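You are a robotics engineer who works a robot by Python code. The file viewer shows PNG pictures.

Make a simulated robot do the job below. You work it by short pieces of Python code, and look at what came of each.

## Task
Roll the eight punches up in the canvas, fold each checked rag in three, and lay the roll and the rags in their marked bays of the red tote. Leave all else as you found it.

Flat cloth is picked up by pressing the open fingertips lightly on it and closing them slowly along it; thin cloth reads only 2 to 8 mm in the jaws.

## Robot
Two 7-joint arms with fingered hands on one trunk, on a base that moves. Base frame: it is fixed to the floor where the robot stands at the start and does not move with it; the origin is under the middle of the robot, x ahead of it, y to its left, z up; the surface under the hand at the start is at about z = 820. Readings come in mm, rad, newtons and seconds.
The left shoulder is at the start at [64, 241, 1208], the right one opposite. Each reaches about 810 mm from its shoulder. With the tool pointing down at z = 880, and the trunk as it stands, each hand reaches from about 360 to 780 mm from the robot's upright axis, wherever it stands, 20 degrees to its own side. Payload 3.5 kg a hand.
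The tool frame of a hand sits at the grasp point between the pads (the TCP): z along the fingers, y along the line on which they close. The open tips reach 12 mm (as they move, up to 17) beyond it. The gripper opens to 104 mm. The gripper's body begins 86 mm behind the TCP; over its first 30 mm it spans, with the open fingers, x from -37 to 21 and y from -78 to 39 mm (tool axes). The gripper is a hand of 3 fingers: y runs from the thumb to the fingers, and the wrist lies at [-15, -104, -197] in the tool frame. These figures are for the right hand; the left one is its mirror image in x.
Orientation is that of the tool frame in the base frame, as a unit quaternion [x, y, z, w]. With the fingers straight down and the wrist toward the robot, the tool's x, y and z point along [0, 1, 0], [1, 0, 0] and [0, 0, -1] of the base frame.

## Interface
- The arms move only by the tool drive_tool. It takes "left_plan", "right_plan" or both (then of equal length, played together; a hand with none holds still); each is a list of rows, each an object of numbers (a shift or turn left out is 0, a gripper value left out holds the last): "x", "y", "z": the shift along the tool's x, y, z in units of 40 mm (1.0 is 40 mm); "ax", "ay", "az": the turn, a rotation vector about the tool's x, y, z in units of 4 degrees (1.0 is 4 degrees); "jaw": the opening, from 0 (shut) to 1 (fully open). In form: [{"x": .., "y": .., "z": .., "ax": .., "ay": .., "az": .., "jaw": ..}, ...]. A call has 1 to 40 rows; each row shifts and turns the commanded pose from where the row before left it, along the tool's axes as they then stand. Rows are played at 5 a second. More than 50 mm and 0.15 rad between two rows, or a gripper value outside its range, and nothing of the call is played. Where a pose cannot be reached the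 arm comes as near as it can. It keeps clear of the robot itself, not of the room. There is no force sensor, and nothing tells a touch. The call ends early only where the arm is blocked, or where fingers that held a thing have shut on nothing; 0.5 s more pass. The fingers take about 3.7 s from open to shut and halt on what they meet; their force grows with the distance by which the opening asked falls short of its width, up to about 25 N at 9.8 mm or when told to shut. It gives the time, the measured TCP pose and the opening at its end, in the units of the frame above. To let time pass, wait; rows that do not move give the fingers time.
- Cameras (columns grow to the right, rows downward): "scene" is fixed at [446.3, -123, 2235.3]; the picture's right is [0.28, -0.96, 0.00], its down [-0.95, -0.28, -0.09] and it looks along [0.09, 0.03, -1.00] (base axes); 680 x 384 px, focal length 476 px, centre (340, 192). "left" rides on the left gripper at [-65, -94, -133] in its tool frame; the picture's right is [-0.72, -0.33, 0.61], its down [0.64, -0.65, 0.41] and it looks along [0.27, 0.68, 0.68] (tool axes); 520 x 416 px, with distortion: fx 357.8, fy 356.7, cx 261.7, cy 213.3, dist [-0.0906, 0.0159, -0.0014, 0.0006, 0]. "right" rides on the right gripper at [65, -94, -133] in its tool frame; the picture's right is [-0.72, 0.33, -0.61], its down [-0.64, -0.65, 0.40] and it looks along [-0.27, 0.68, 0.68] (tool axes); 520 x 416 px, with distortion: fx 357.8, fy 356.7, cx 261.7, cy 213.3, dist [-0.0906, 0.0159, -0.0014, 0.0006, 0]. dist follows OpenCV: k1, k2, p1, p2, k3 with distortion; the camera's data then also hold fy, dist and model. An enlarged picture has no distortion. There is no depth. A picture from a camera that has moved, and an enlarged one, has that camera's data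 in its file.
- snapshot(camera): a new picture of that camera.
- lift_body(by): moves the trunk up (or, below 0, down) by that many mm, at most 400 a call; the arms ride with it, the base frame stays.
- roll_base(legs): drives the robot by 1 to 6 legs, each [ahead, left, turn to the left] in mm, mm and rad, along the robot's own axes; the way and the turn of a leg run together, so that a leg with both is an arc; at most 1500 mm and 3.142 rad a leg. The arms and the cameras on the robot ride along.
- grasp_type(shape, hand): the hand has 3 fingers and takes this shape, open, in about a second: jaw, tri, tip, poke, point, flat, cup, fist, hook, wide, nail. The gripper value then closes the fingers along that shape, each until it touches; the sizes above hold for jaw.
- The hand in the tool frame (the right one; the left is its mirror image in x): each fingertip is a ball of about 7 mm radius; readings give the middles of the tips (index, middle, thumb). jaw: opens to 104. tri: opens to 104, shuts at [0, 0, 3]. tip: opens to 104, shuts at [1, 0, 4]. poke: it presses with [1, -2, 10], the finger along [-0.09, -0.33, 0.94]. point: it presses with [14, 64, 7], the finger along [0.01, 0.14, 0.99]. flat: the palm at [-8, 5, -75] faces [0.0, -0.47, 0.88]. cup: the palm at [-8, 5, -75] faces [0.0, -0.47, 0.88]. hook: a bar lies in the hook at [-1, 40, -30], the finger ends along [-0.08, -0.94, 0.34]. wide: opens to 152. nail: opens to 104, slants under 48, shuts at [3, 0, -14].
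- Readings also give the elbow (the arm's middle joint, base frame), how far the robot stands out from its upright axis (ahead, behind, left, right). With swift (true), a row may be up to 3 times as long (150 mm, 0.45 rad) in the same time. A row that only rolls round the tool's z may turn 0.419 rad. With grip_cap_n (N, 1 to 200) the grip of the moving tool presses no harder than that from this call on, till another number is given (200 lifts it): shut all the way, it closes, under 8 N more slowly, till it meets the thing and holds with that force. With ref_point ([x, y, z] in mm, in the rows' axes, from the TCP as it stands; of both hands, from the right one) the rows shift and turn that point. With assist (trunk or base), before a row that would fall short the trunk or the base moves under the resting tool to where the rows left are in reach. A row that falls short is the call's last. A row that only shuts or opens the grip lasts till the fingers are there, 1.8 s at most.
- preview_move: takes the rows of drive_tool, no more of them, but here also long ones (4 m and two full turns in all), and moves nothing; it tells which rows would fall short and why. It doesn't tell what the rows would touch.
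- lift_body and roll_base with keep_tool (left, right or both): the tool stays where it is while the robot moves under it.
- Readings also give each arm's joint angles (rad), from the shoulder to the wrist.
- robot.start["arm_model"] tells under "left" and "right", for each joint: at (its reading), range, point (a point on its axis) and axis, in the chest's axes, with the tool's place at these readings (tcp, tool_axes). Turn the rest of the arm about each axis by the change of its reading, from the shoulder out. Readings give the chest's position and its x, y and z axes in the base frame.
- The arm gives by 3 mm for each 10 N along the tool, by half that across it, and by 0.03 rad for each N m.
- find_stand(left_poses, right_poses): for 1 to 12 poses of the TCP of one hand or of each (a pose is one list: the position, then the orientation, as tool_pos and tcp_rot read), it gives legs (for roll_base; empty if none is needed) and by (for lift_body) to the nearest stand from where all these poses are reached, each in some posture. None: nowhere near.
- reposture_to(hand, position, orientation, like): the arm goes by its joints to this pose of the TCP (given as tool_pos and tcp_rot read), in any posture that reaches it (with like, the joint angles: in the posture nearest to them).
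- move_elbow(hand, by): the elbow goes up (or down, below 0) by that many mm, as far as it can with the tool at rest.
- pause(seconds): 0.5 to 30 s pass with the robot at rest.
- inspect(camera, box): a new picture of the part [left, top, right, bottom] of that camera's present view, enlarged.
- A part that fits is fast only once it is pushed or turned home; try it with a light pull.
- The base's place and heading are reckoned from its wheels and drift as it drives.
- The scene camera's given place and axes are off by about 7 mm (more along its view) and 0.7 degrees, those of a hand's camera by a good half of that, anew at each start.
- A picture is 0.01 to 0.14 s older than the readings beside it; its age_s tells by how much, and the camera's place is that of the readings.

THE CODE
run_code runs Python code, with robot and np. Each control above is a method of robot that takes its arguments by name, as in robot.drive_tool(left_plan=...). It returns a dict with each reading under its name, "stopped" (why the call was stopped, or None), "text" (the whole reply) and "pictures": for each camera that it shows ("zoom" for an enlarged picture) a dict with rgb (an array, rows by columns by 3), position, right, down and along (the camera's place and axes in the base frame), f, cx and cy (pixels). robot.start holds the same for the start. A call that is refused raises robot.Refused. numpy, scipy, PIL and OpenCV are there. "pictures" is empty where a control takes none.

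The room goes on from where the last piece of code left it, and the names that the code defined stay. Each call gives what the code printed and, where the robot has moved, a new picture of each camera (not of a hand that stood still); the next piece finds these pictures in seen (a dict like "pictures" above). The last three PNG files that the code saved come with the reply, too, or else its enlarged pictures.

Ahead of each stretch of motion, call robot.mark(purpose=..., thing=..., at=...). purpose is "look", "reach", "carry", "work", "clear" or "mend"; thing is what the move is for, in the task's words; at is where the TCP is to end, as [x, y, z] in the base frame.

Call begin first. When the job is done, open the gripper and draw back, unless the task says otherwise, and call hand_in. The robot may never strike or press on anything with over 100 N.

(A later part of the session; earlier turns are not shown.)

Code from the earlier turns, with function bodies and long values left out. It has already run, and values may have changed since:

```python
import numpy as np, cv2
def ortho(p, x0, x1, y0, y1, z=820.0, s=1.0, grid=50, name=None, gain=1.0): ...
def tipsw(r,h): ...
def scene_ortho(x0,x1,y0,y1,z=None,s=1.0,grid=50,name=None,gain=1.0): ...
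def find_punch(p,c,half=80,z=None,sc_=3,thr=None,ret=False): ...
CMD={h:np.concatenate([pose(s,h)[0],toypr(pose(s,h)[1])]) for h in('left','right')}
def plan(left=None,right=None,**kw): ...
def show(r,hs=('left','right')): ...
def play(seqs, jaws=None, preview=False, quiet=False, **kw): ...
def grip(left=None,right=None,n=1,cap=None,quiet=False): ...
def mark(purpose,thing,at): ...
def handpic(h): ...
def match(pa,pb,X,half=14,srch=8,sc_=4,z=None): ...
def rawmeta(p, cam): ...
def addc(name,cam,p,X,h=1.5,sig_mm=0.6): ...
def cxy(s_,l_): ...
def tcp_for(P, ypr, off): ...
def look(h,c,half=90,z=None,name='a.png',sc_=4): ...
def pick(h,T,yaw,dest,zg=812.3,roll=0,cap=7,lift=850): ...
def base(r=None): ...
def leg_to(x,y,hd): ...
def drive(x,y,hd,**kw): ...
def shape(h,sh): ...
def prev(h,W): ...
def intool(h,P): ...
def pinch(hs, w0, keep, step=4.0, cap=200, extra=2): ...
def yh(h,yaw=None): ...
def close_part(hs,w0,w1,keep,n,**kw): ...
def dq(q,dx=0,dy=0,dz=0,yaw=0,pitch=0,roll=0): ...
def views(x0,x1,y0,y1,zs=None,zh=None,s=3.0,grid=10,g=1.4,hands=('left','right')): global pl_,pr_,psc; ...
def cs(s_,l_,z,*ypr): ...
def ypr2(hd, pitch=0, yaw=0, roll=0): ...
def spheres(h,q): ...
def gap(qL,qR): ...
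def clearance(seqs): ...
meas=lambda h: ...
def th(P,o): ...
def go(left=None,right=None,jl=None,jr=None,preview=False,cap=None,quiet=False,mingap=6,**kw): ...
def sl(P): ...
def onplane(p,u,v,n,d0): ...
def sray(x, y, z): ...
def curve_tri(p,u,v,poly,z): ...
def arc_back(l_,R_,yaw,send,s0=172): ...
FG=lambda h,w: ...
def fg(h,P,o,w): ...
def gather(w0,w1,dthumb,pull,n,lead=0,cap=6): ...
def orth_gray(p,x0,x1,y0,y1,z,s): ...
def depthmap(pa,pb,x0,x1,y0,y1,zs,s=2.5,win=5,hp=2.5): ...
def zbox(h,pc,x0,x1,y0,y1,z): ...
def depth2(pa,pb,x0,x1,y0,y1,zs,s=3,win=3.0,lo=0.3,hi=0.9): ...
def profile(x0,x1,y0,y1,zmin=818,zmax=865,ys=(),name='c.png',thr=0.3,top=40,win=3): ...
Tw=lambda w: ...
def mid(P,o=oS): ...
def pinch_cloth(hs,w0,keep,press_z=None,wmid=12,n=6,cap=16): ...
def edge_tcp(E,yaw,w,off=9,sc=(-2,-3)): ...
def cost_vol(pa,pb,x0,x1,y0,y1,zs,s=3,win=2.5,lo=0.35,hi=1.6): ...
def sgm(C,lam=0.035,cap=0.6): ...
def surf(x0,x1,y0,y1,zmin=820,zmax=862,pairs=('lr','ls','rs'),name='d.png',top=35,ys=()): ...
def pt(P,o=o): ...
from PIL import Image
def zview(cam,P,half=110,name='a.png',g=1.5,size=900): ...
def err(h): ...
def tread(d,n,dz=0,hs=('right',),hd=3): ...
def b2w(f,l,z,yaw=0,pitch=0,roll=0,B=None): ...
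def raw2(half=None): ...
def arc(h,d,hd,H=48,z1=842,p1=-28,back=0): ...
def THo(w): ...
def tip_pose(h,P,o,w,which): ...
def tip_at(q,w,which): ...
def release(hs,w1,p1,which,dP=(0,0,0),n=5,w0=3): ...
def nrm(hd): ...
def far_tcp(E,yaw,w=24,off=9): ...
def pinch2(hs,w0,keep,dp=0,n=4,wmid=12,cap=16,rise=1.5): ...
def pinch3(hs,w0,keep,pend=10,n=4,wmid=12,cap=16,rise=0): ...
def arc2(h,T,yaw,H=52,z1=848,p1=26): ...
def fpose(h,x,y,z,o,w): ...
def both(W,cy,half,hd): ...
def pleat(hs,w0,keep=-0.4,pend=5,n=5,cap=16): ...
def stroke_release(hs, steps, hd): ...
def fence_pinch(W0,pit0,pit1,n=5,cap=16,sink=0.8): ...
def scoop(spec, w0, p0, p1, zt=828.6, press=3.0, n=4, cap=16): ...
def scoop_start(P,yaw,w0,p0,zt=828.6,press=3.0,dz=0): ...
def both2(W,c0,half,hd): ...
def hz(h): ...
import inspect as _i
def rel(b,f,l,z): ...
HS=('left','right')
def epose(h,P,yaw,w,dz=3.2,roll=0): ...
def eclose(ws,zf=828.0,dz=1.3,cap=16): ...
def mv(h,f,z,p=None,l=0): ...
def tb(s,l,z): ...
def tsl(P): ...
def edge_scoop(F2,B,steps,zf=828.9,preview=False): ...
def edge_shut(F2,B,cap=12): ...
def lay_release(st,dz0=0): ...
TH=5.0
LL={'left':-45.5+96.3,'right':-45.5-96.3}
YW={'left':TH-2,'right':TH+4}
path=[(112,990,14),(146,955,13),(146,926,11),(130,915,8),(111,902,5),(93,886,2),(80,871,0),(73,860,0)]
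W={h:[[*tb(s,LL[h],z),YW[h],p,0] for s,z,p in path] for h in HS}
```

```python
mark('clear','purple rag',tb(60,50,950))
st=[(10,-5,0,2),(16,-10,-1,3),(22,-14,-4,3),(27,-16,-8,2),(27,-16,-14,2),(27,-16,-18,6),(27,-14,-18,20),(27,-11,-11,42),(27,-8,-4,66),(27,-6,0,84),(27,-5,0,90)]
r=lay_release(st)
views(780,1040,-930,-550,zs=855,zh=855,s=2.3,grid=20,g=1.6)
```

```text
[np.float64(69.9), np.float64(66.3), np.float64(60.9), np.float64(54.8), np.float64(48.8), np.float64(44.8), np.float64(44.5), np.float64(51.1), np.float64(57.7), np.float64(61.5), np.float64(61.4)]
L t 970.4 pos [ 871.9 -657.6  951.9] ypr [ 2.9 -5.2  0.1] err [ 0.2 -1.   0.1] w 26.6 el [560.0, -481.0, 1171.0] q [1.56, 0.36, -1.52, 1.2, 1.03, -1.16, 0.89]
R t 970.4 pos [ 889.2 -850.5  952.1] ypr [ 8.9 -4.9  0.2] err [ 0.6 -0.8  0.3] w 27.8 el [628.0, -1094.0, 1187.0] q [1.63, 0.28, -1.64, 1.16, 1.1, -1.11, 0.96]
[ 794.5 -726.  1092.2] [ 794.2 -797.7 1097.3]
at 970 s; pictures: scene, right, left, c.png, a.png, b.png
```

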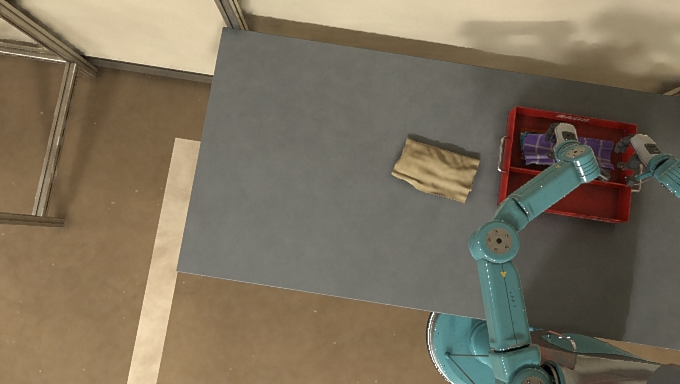

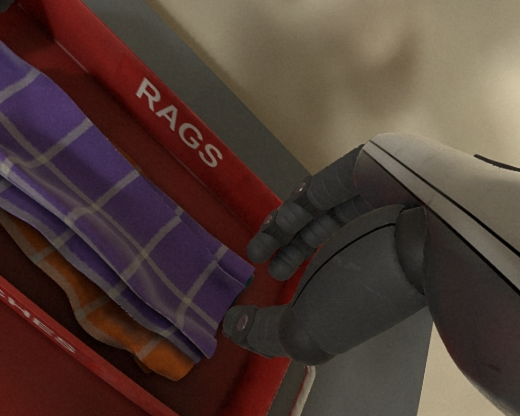

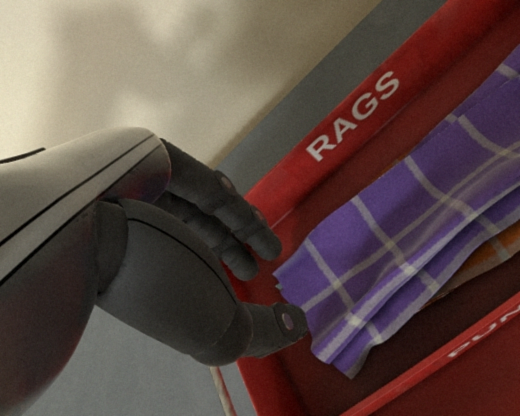

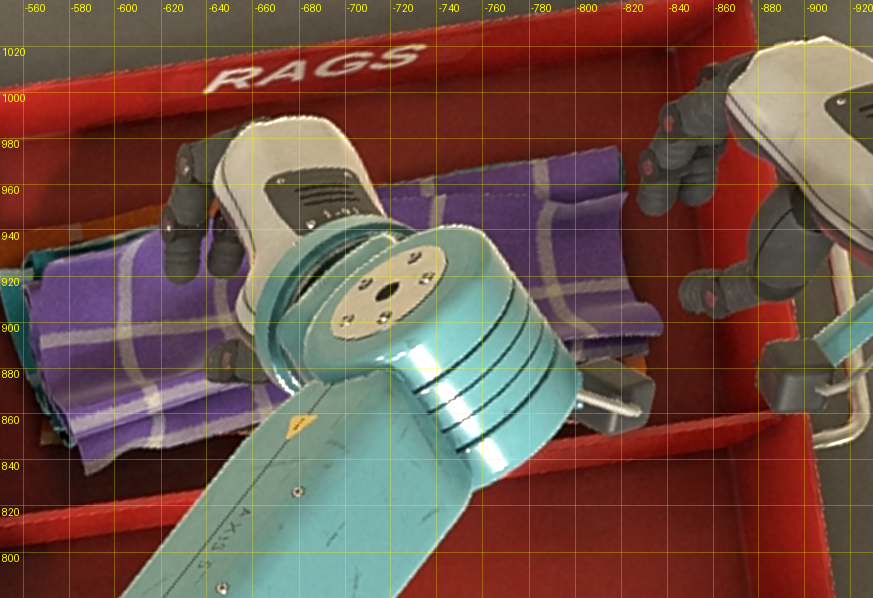

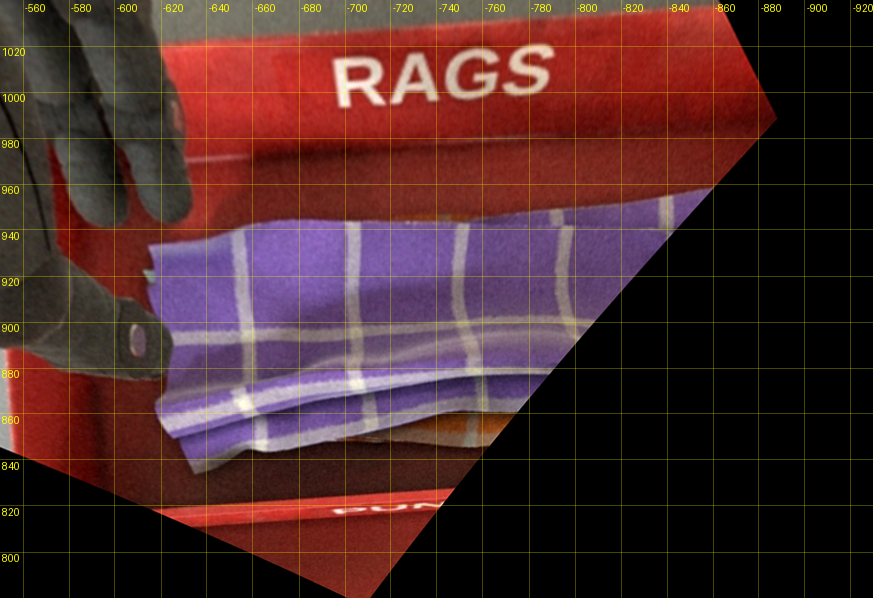

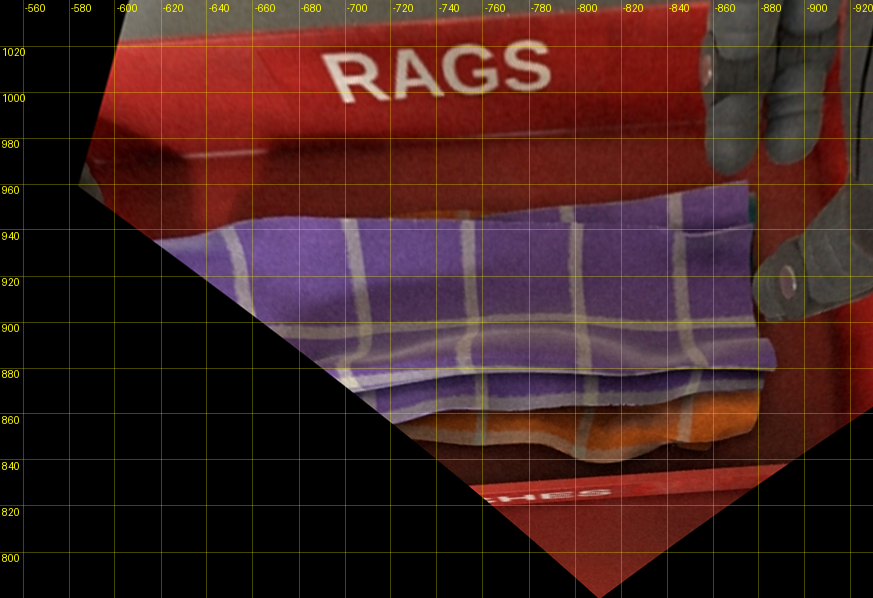

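```python
import os
print([f for f in os.listdir('.')][:60])
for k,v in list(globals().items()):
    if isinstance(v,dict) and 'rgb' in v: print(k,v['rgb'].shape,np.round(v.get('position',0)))
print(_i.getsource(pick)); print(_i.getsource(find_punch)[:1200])
scene_ortho(640,850,-490,-190,z=830,s=3,grid=10,name='c.png',gain=1.2);
```

```text
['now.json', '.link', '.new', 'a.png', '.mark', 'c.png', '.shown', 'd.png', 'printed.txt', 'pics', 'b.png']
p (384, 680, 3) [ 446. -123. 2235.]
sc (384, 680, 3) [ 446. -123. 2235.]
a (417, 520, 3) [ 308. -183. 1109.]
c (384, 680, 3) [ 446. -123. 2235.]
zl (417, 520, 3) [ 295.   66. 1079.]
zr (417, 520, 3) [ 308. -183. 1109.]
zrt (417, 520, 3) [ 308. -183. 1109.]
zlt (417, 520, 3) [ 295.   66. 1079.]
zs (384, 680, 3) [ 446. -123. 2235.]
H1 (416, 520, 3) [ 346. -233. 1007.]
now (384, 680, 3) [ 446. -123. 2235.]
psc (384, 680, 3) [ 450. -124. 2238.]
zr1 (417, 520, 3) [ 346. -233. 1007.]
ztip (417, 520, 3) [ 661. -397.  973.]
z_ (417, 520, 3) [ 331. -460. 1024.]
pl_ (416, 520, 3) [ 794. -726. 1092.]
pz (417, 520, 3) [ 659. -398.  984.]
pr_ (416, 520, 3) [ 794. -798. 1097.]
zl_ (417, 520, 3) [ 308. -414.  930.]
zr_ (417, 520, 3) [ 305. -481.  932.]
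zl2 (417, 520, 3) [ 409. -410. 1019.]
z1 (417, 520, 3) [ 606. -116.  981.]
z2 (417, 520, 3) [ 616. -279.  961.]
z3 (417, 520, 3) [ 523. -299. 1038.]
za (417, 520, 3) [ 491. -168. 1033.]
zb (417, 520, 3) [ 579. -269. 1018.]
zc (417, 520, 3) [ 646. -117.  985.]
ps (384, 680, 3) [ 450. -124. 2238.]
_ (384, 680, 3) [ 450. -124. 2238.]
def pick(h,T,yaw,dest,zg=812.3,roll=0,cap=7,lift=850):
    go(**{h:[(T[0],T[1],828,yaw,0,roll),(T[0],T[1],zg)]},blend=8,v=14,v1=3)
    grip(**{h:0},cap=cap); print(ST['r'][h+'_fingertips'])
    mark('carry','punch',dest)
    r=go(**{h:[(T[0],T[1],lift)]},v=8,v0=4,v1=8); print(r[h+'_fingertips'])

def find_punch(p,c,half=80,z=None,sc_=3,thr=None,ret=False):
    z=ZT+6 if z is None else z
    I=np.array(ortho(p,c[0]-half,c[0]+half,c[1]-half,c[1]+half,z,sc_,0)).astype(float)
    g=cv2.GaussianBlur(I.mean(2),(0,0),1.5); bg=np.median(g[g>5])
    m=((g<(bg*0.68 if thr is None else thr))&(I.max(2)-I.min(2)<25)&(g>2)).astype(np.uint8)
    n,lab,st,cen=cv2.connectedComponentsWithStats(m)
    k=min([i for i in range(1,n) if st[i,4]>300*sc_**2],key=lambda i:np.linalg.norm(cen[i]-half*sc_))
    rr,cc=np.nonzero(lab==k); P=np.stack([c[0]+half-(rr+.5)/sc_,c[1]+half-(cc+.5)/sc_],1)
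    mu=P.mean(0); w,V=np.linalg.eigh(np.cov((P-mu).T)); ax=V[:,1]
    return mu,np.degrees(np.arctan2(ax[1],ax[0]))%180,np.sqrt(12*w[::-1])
at 970 s; pictures: c.png
```

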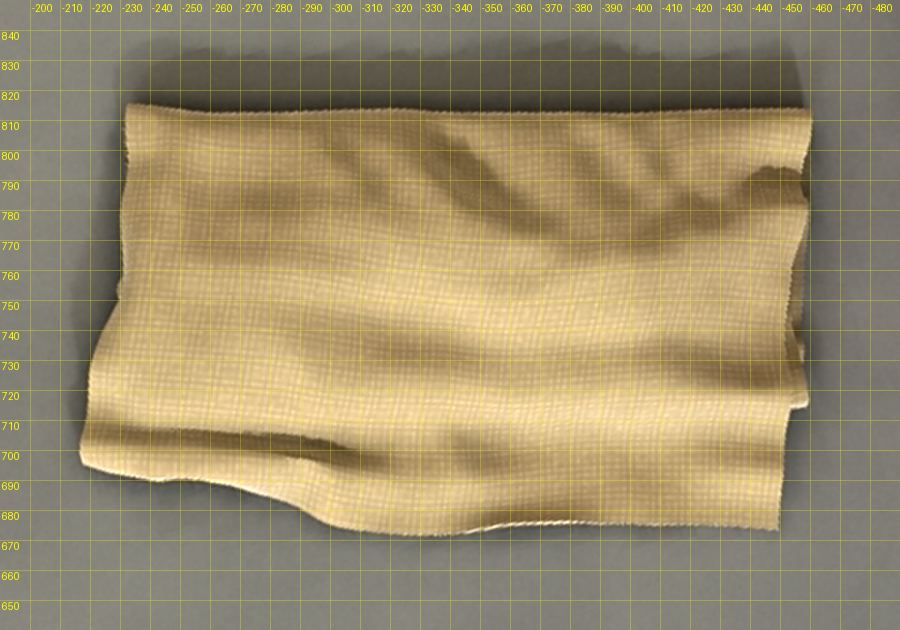

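```python
ims=[]
for k in ['zl','zr','zr1','ztip','pz','zl_','zr_','z1','z2','z3','za','zb']:
    ims.append(np.array(Image.fromarray(np.clip(globals()[k]['rgb'].astype(float)*1.3,0,255).astype('uint8')).resize((400,320))))
Image.fromarray(np.vstack([np.hstack(ims[i:i+4]) for i in (0,4,8)])).save('a.png')
ortho(robot.start['pictures']['scene'],400,950,-620,-50,z=821,s=1.8,grid=50,name='b.png',gain=1.2);
```

```text
at 970 s; pictures: a.png, b.png
```

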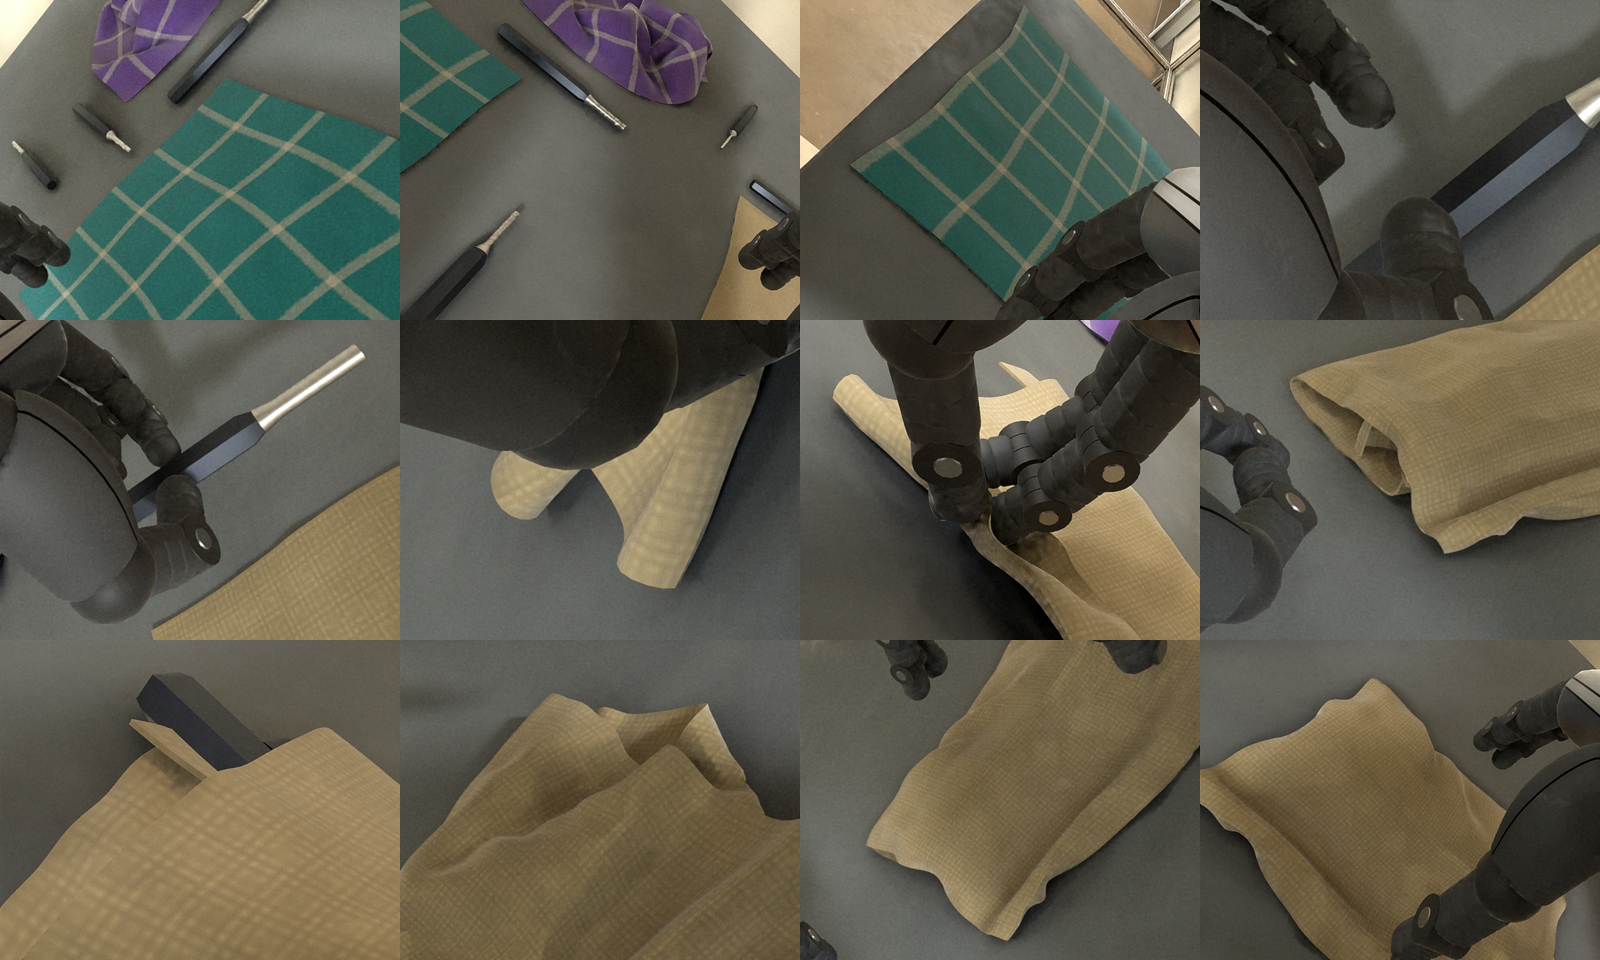

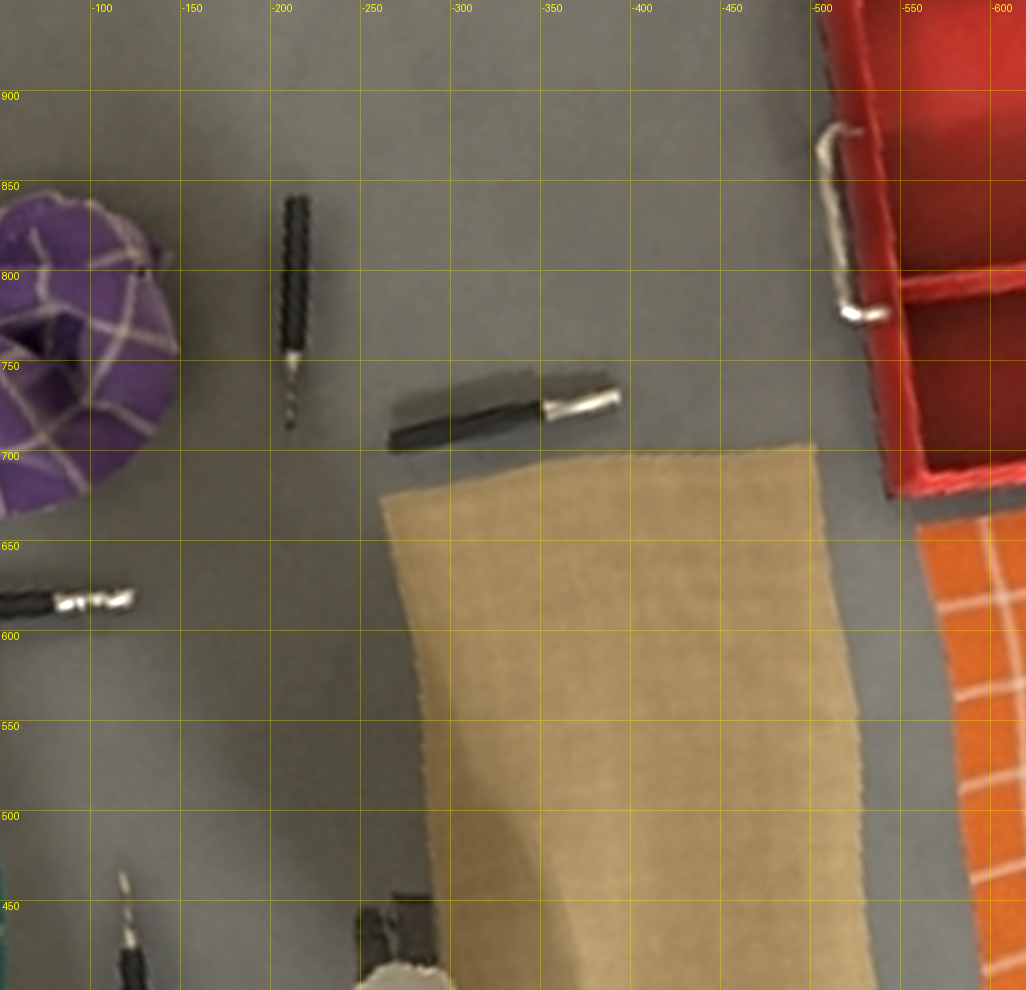

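```python
mark('reach','canvas roll',(735,-295,865))
r=drive(150,-447,5.3)
views(640,860,-540,-220,zs=830,zh=830,s=2.8,grid=10,g=1.3)
```

```text
base [ 158.1 -448.1    4.9] uv [-183.8 -224.2] chest [199.8, -443.3, 1210.9]
L t 973.2 pos [ 789.9 -277.3  951.8] ypr [ 2.2 -5.2  0.1] err [0. 0. 0.] w 26.6 el [481.0, -98.0, 1171.0] q [1.56, 0.36, -1.52, 1.2, 1.03, -1.16, 0.89]
R t 973.2 pos [ 805.1 -470.4  951.6] ypr [ 8.4 -4.9  0.2] err [0. 0. 0.] w 27.8 el [541.0, -711.0, 1186.0] q [1.63, 0.28, -1.64, 1.16, 1.1, -1.11, 0.96]
[ 711.8 -344.8 1092.2] [ 710.8 -416.8 1096.9]
at 973 s; pictures: scene, right, left, c.png, a.png, b.png
```

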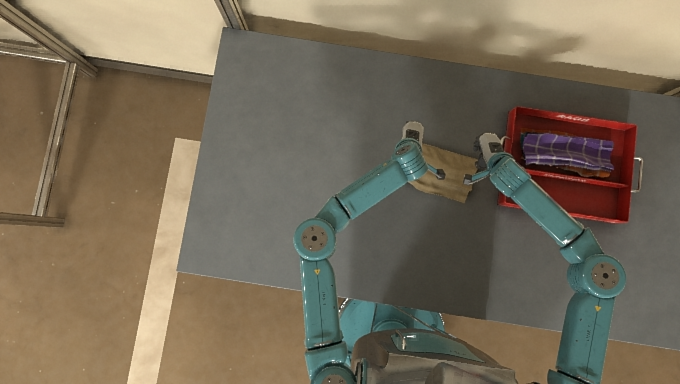

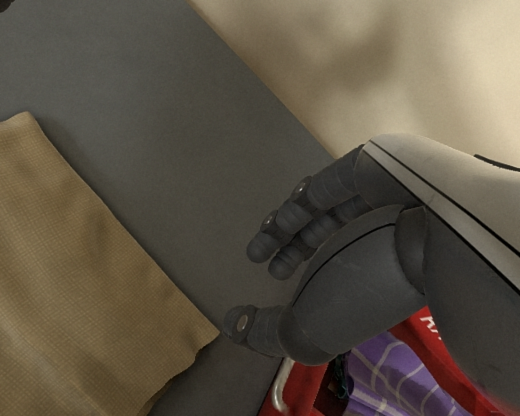

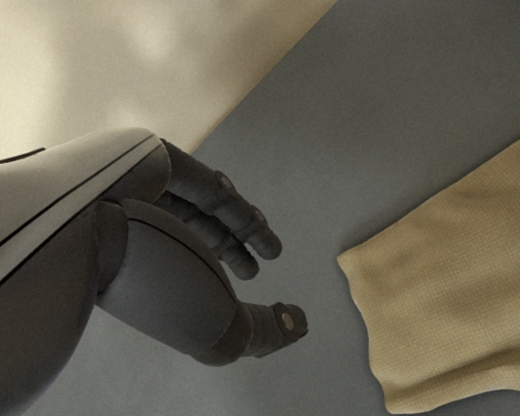

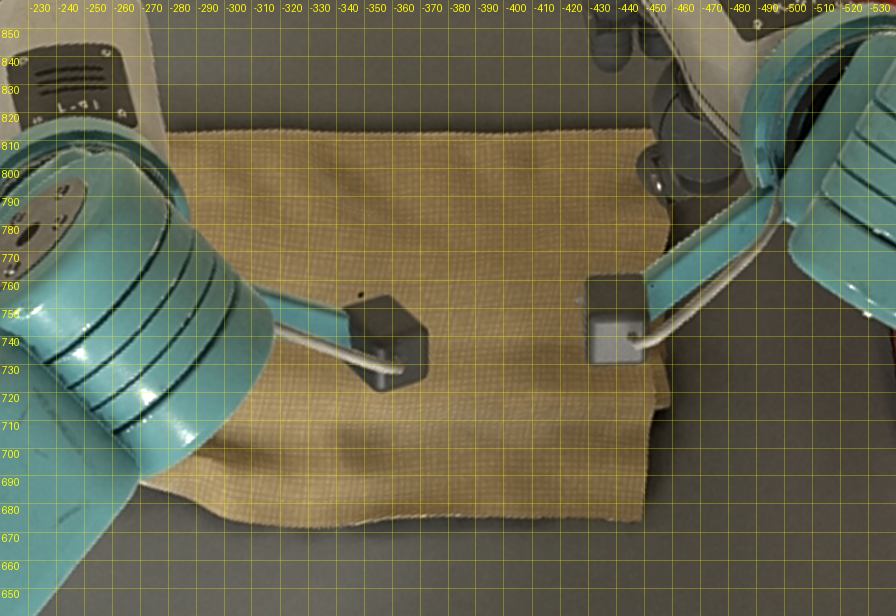

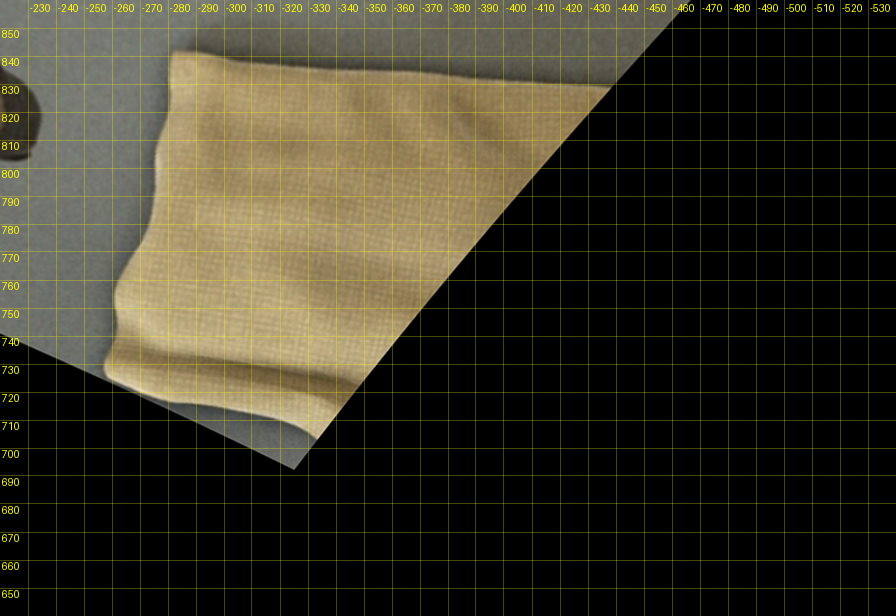

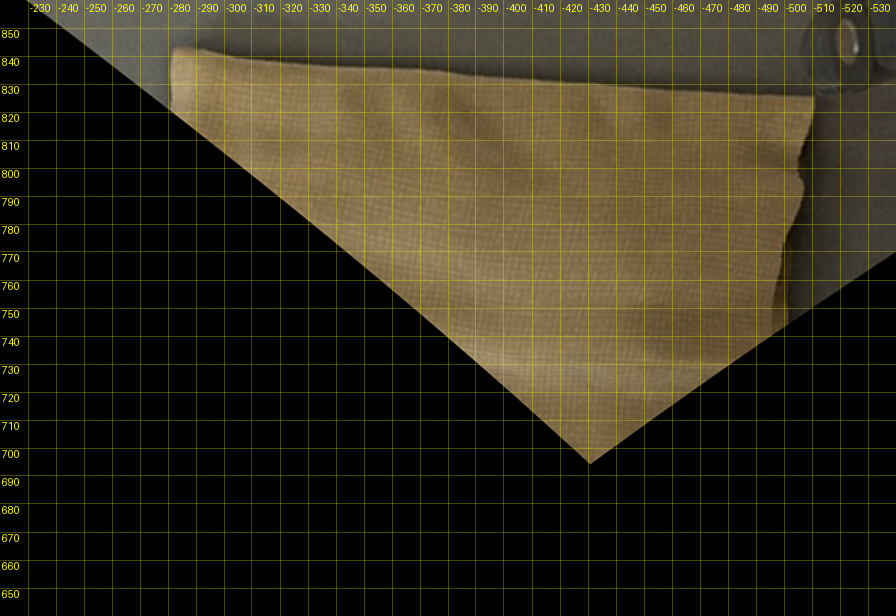

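```python
RB=np.array([734.5,-380.5]); RH=-3.6
def rl(a,l): return RB+nrm(RH)*a+nrm(RH+90)*l
def ral(P): d=np.array(P[:2])-RB; return np.round([d@nrm(RH),d@nrm(RH+90)],1)
FP={'left':rl(38,93),'right':rl(38,-84)}; YW={'left':RH-1,'right':RH+9}; WS={'left':33,'right':40}
q={h:fpose(h,*FP[h],866,(YW[h],2,0),WS[h]) for h in HS}; print(gap(q['left'],q['right']))
mark('reach','canvas roll',q['left'])
go([q['left']],[q['right']],jl=WS['left'],jr=WS['right'],v=22,cap=25)
views(660,860,-540,-220,zs=830,zh=830,s=2.8,grid=10,g=1.3)
```

```text
(np.float64(28.5), (np.int64(0), np.int64(0)))
L t 975.0 pos [ 754.7 -288.   868.2] ypr [-4.5  1.9  0.2] err [-0.   0.2 -0.5] w 32.4 el [457.0, -68.0, 1124.0] q [1.39, 0.47, -1.6, 1.44, 0.72, -0.97, 1.08]
R t 975.0 pos [ 740.1 -469.2  868.4] ypr [5.3 1.9 0.3] err [-0.1  0.1 -0.2] w 40.2 el [529.0, -744.0, 1142.0] q [1.48, 0.39, -1.76, 1.54, 0.67, -1.12, 1.45]
[ 652.8 -344.9  997.3] [ 632.2 -412.3 1002.6]
at 975 s; pictures: scene, right, left, c.png, a.png, b.png
```

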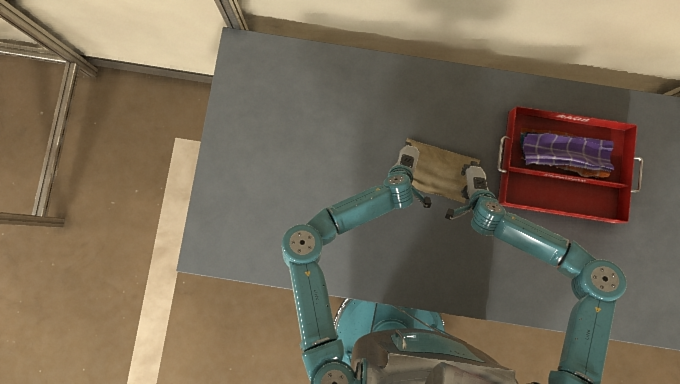

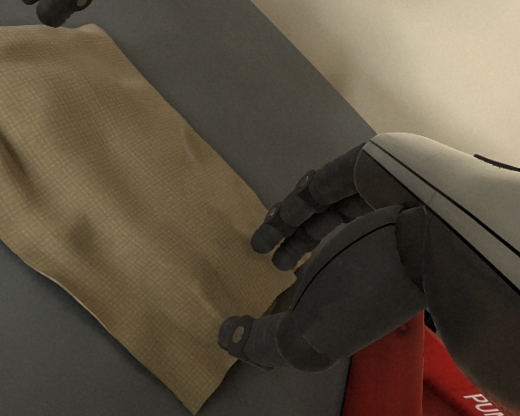

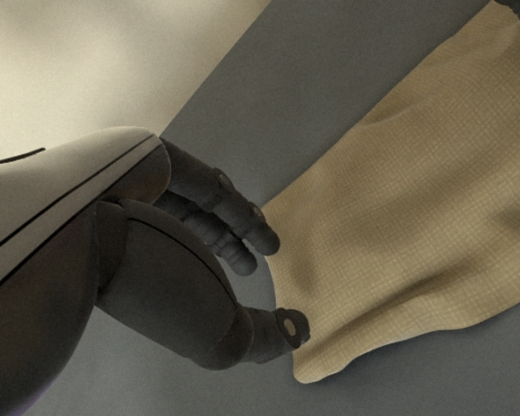

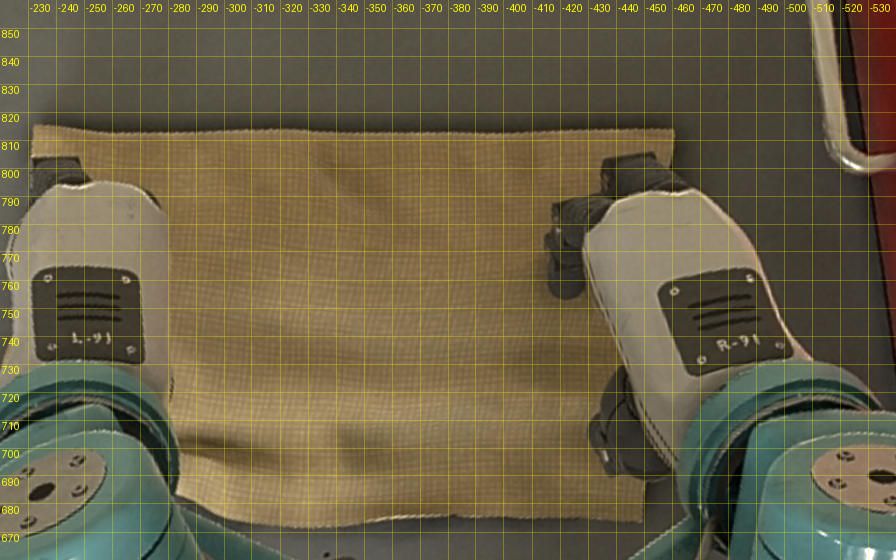

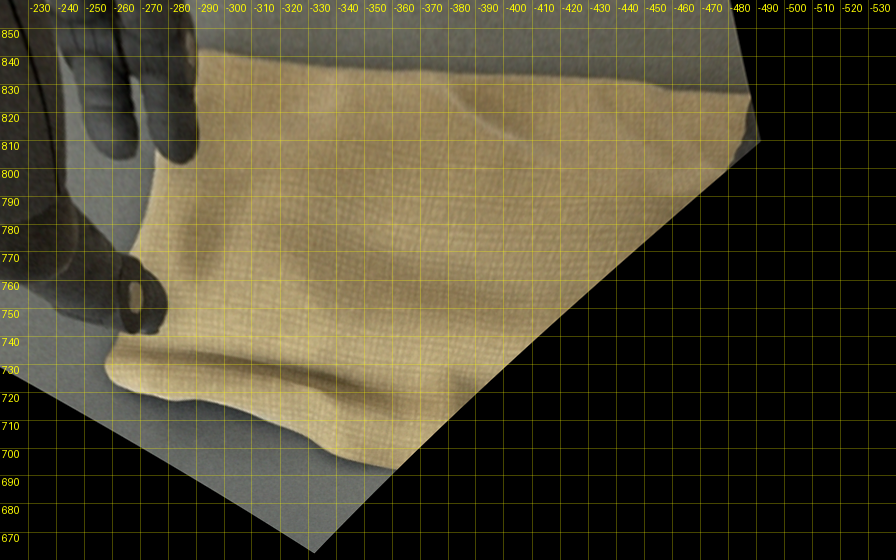

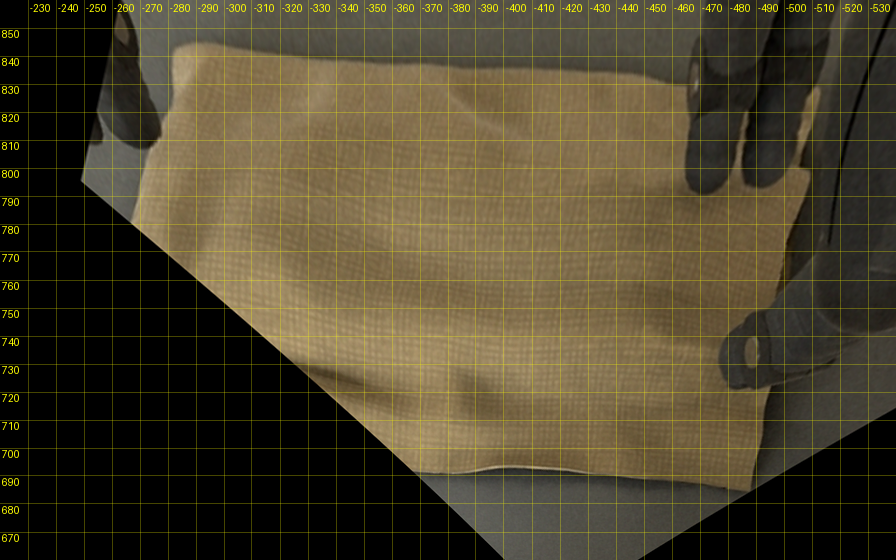

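```python
Z=surf(680,850,-516,-256,zmin=818,zmax=856,pairs=('lr',),top=32,ys=(-284,-296,-320,-360,-400,-440,-466,-484))
zview('left',(745,-300,830),90,'a.png',g=1.5); zview('right',(735,-470,830),100,'b.png',g=1.8);
Image.open('d.png').save('c.png')
```

```text
[0.23]
-284 686:-0 694:1 702:33 710:21 718:1 726:22 734:1 742:-2 750:21 758:23 766:1 774:4 782:3 790:3 798:4 806:34 814:31 822:16 830:20 838:1 846:11
-296 686:22 694:13 702:22 710:22 718:22 726:22 734:13 742:-2 750:21 758:23 766:18 774:4 782:13 790:13 798:22 806:28 814:30 822:23 830:20 838:24 846:23
-320 686:18 694:13 702:19 710:19 718:12 726:22 734:12 742:-2 750:35 758:35 766:35 774:19 782:12 790:21 798:20 806:23 814:35 822:21 830:22 838:16 846:12
-360 686:13 694:13 702:23 710:29 718:23 726:26 734:32 742:27 750:31 758:-2 766:2 774:34 782:35 790:31 798:25 806:35 814:31 822:25 830:21 838:19 846:18
-400 686:27 694:13 702:22 710:17 718:15 726:23 734:24 742:25 750:28 758:33 766:4 774:-2 782:4 790:7 798:-0 806:35 814:30 822:-0 830:-2 838:30 846:28
-440 686:8 694:8 702:11 710:11 718:11 726:11 734:11 742:19 750:19 758:34 766:9 774:12 782:14 790:15 798:22 806:22 814:25 822:14 830:7 838:-1 846:35
-466 686:6 694:6 702:22 710:17 718:6 726:19 734:22 742:23 750:23 758:23 766:6 774:6 782:6 790:20 798:12 806:34 814:8 822:10 830:16 838:23 846:29
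-484 686:18 694:13 702:18 710:17 718:13 726:18 734:18 742:18 750:18 758:18 766:16 774:22 782:11 790:17 798:18 806:16 814:9 822:6 830:7 838:8 846:7
left [np.float64(248.71025844554634), np.float64(230.83359576218032), np.float64(428.71025844554634), np.float64(374.8335957621803)] (417, 520, 3) 1.7307692307692308
right [np.float64(114.73538084870151), np.float64(232.35384807834555), np.float64(314.73538084870154), np.float64(392.35384807834555)] (417, 520, 3) 1.7307692307692308
at 975 s; pictures: a.png, b.png, c.png
```

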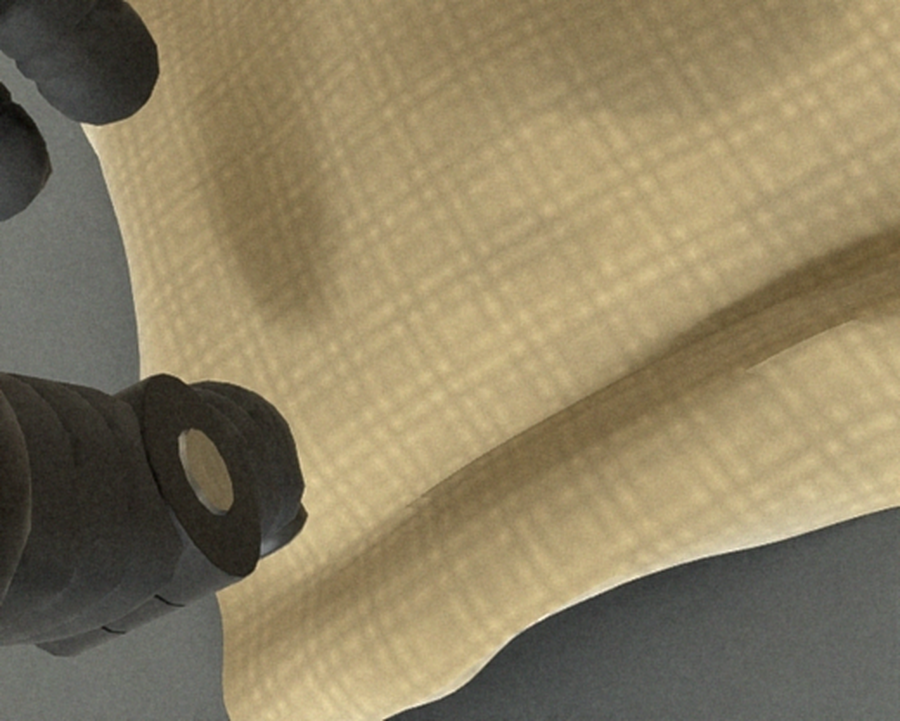

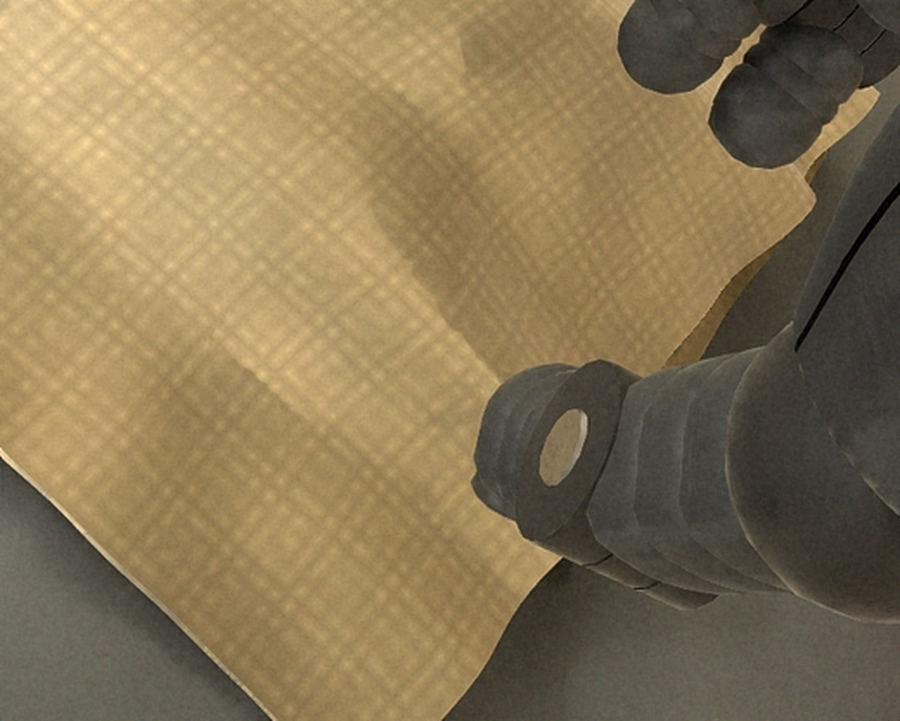

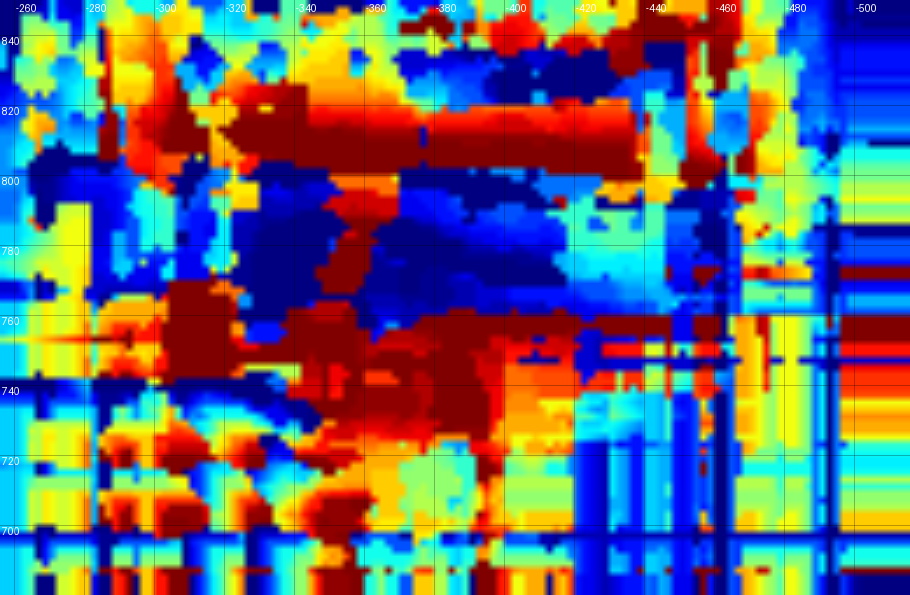

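```python
def rstep(zs,ws,dz=1.2):
    seqs={h:np.array([epose(h,[*FP[h],z],YW[h],w,dz) for z,w in zip(zs,ws[h])]) for h in HS}
    r=play(seqs,{h:dict(enumerate(ws[h])) for h in HS},grip_cap_n=25)
    for h in HS: print(np.round(tipsw(r,h),1).tolist(),r[h+'_fingertips'])
rstep([860,853,847,842,838,835],{'left':[33,33,33,37,41,41],'right':[40]*6})
zview('left',(750,-300,830),110,'a.png',g=1.5); zview('right',(740,-460,830),110,'b.png',g=1.8);
scene_ortho(640,850,-490,-190,z=830,s=3,grid=10,name='c.png',gain=1.2);
```

```text
L t 976.6 pos [ 750.8 -288.4  838. ] ypr [-4.5  2.5 -0.1] err [ 0.1 -0.5  0.7] w 40.8 el [452.0, -71.0, 1106.0] q [1.33, 0.46, -1.61, 1.4, 0.65, -0.92, 1.11]
R t 976.6 pos [ 739.9 -468.8  838.1] ypr [ 5.3  2.4 -0.1] err [-0.2  0.5  0.8] w 40.2 el [526.0, -737.0, 1123.0] q [1.42, 0.36, -1.77, 1.48, 0.6, -1.09, 1.48]
[[776.8, -296.6, 835.4], [779.6, -280.0, 835.3], [723.2, -285.2, 833.7]] [[-6.1, 26.4, 3.8], [10.6, 27.9, 3.9], [1.1, -27.9, 3.1]]
[[766.3, -460.0, 834.6], [767.8, -477.5, 836.9], [713.5, -471.3, 833.8]] [[6.3, 26.9, 4.6], [-11.2, 26.9, 2.4], [-0.1, -26.7, 3.2]]
left [np.float64(188.912711785287), np.float64(185.97284335145957), np.float64(408.912711785287), np.float64(361.9728433514596)] (417, 520, 3) 1.7307692307692308
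right [np.float64(126.46024748880774), np.float64(189.61418177124528), np.float64(346.46024748880774), np.float64(365.6141817712453)] (417, 520, 3) 1.7307692307692308
at 977 s; pictures: scene, right, left, a.png, b.png, c.png
```

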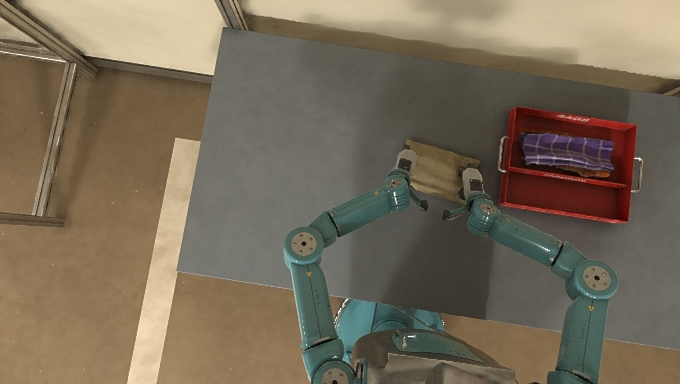

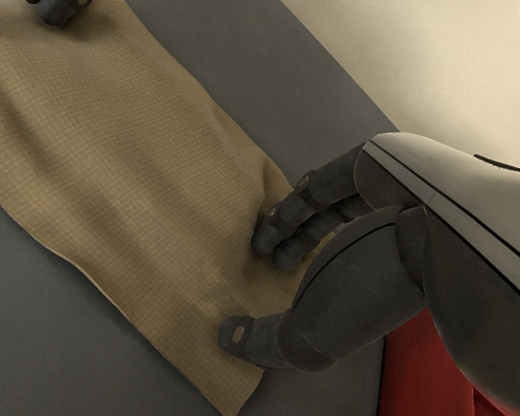

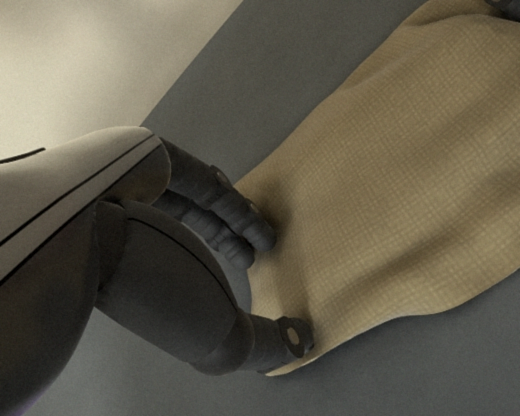

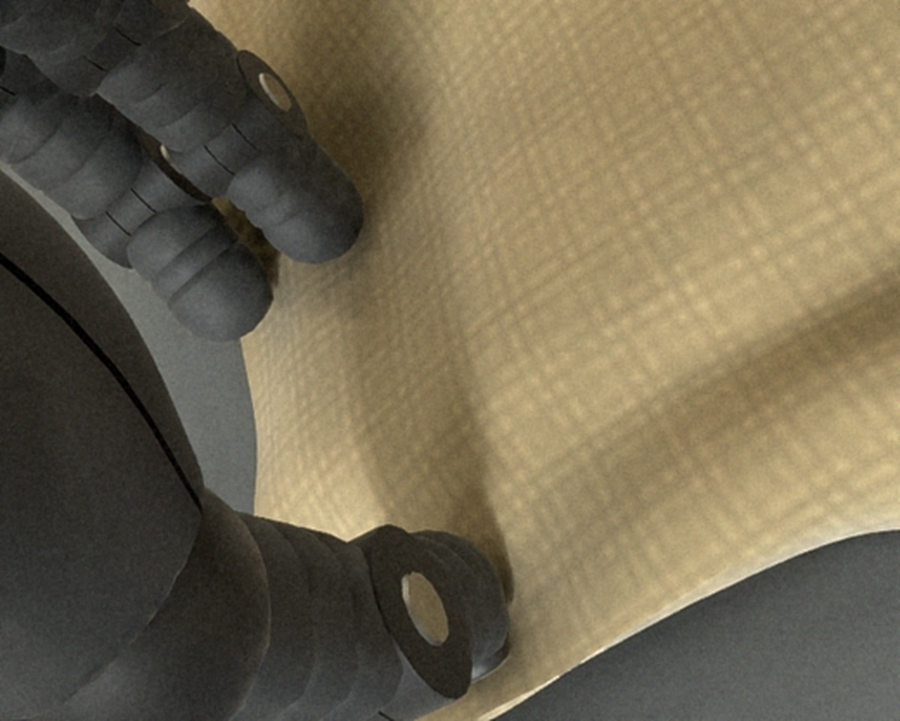

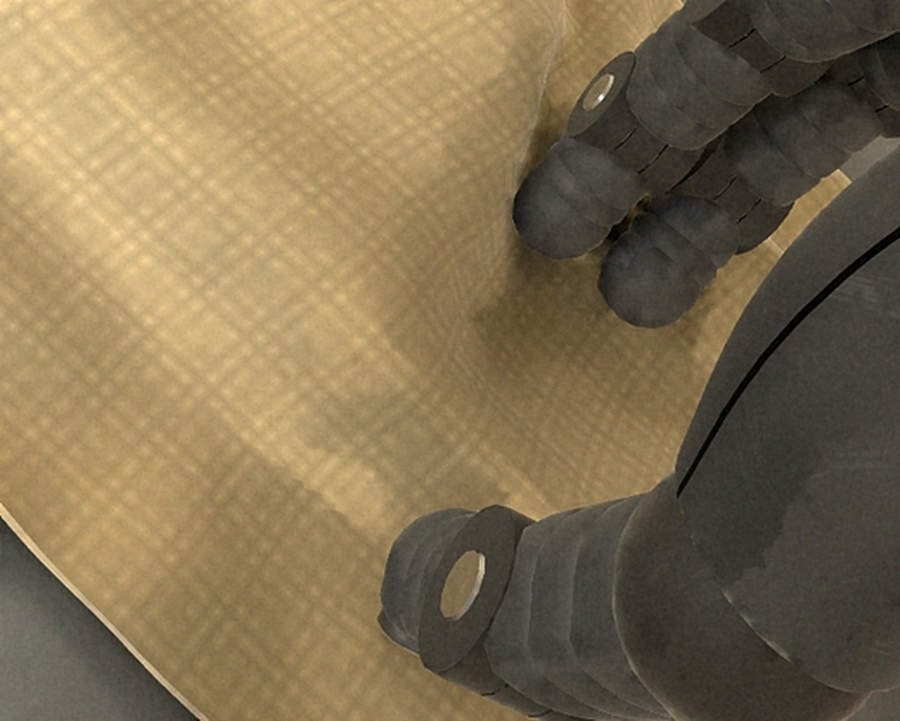

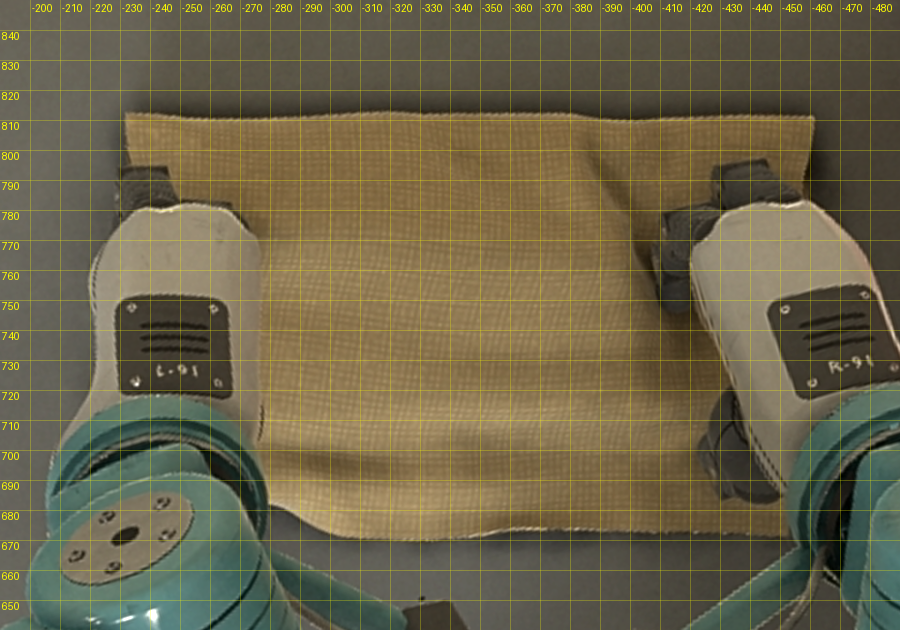

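```python
rstep([831,828.3,828.3,828.3,828.3,828.3,828.3],{'left':[41,41,41,37,33,29,25],'right':[40,40,40,36.5,33,29,25]},dz=1.3)
zview('left',(760,-300,830),110,'a.png',g=1.5); zview('right',(750,-460,830),110,'b.png',g=1.8);
scene_ortho(640,850,-490,-190,z=830,s=3,grid=10,name='c.png',gain=1.2);
```

```text
L t 978.7 pos [ 759.  -288.9  832.9] ypr [-4.5  3.9 -0.2] err [ 0.4 -0.4  2.4] w 18.6 el [452.0, -76.0, 1102.0] q [1.31, 0.44, -1.6, 1.36, 0.61, -0.88, 1.11]
R t 978.7 pos [ 747.1 -468.2  832.2] ypr [5.3 3.9 0.1] err [-0.5  0.4  1.7] w 19.4 el [524.0, -735.0, 1117.0] q [1.4, 0.35, -1.77, 1.45, 0.56, -1.06, 1.48]
[[768.7, -294.2, 831.2], [775.2, -279.2, 832.5], [748.6, -289.2, 831.3]] [[-4.5, 9.9, 2.4], [11.0, 15.3, 1.4], [-1.1, -10.4, 0.9]]
[[758.8, -461.6, 831.2], [762.4, -477.8, 831.1], [737.9, -467.9, 831.6]] [[5.5, 12.2, 1.8], [-11.0, 14.2, 2.0], [1.2, -9.1, 0.0]]
left [np.float64(180.89869831749104), np.float64(180.8388976961324), np.float64(400.89869831749104), np.float64(356.8388976961324)] (417, 520, 3) 1.7307692307692308
right [np.float64(135.14289282975875), np.float64(184.04289384545677), np.float64(355.14289282975875), np.float64(360.0428938454568)] (417, 520, 3) 1.7307692307692308
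at 979 s; pictures: scene, right, left, a.png, b.png, c.png
```

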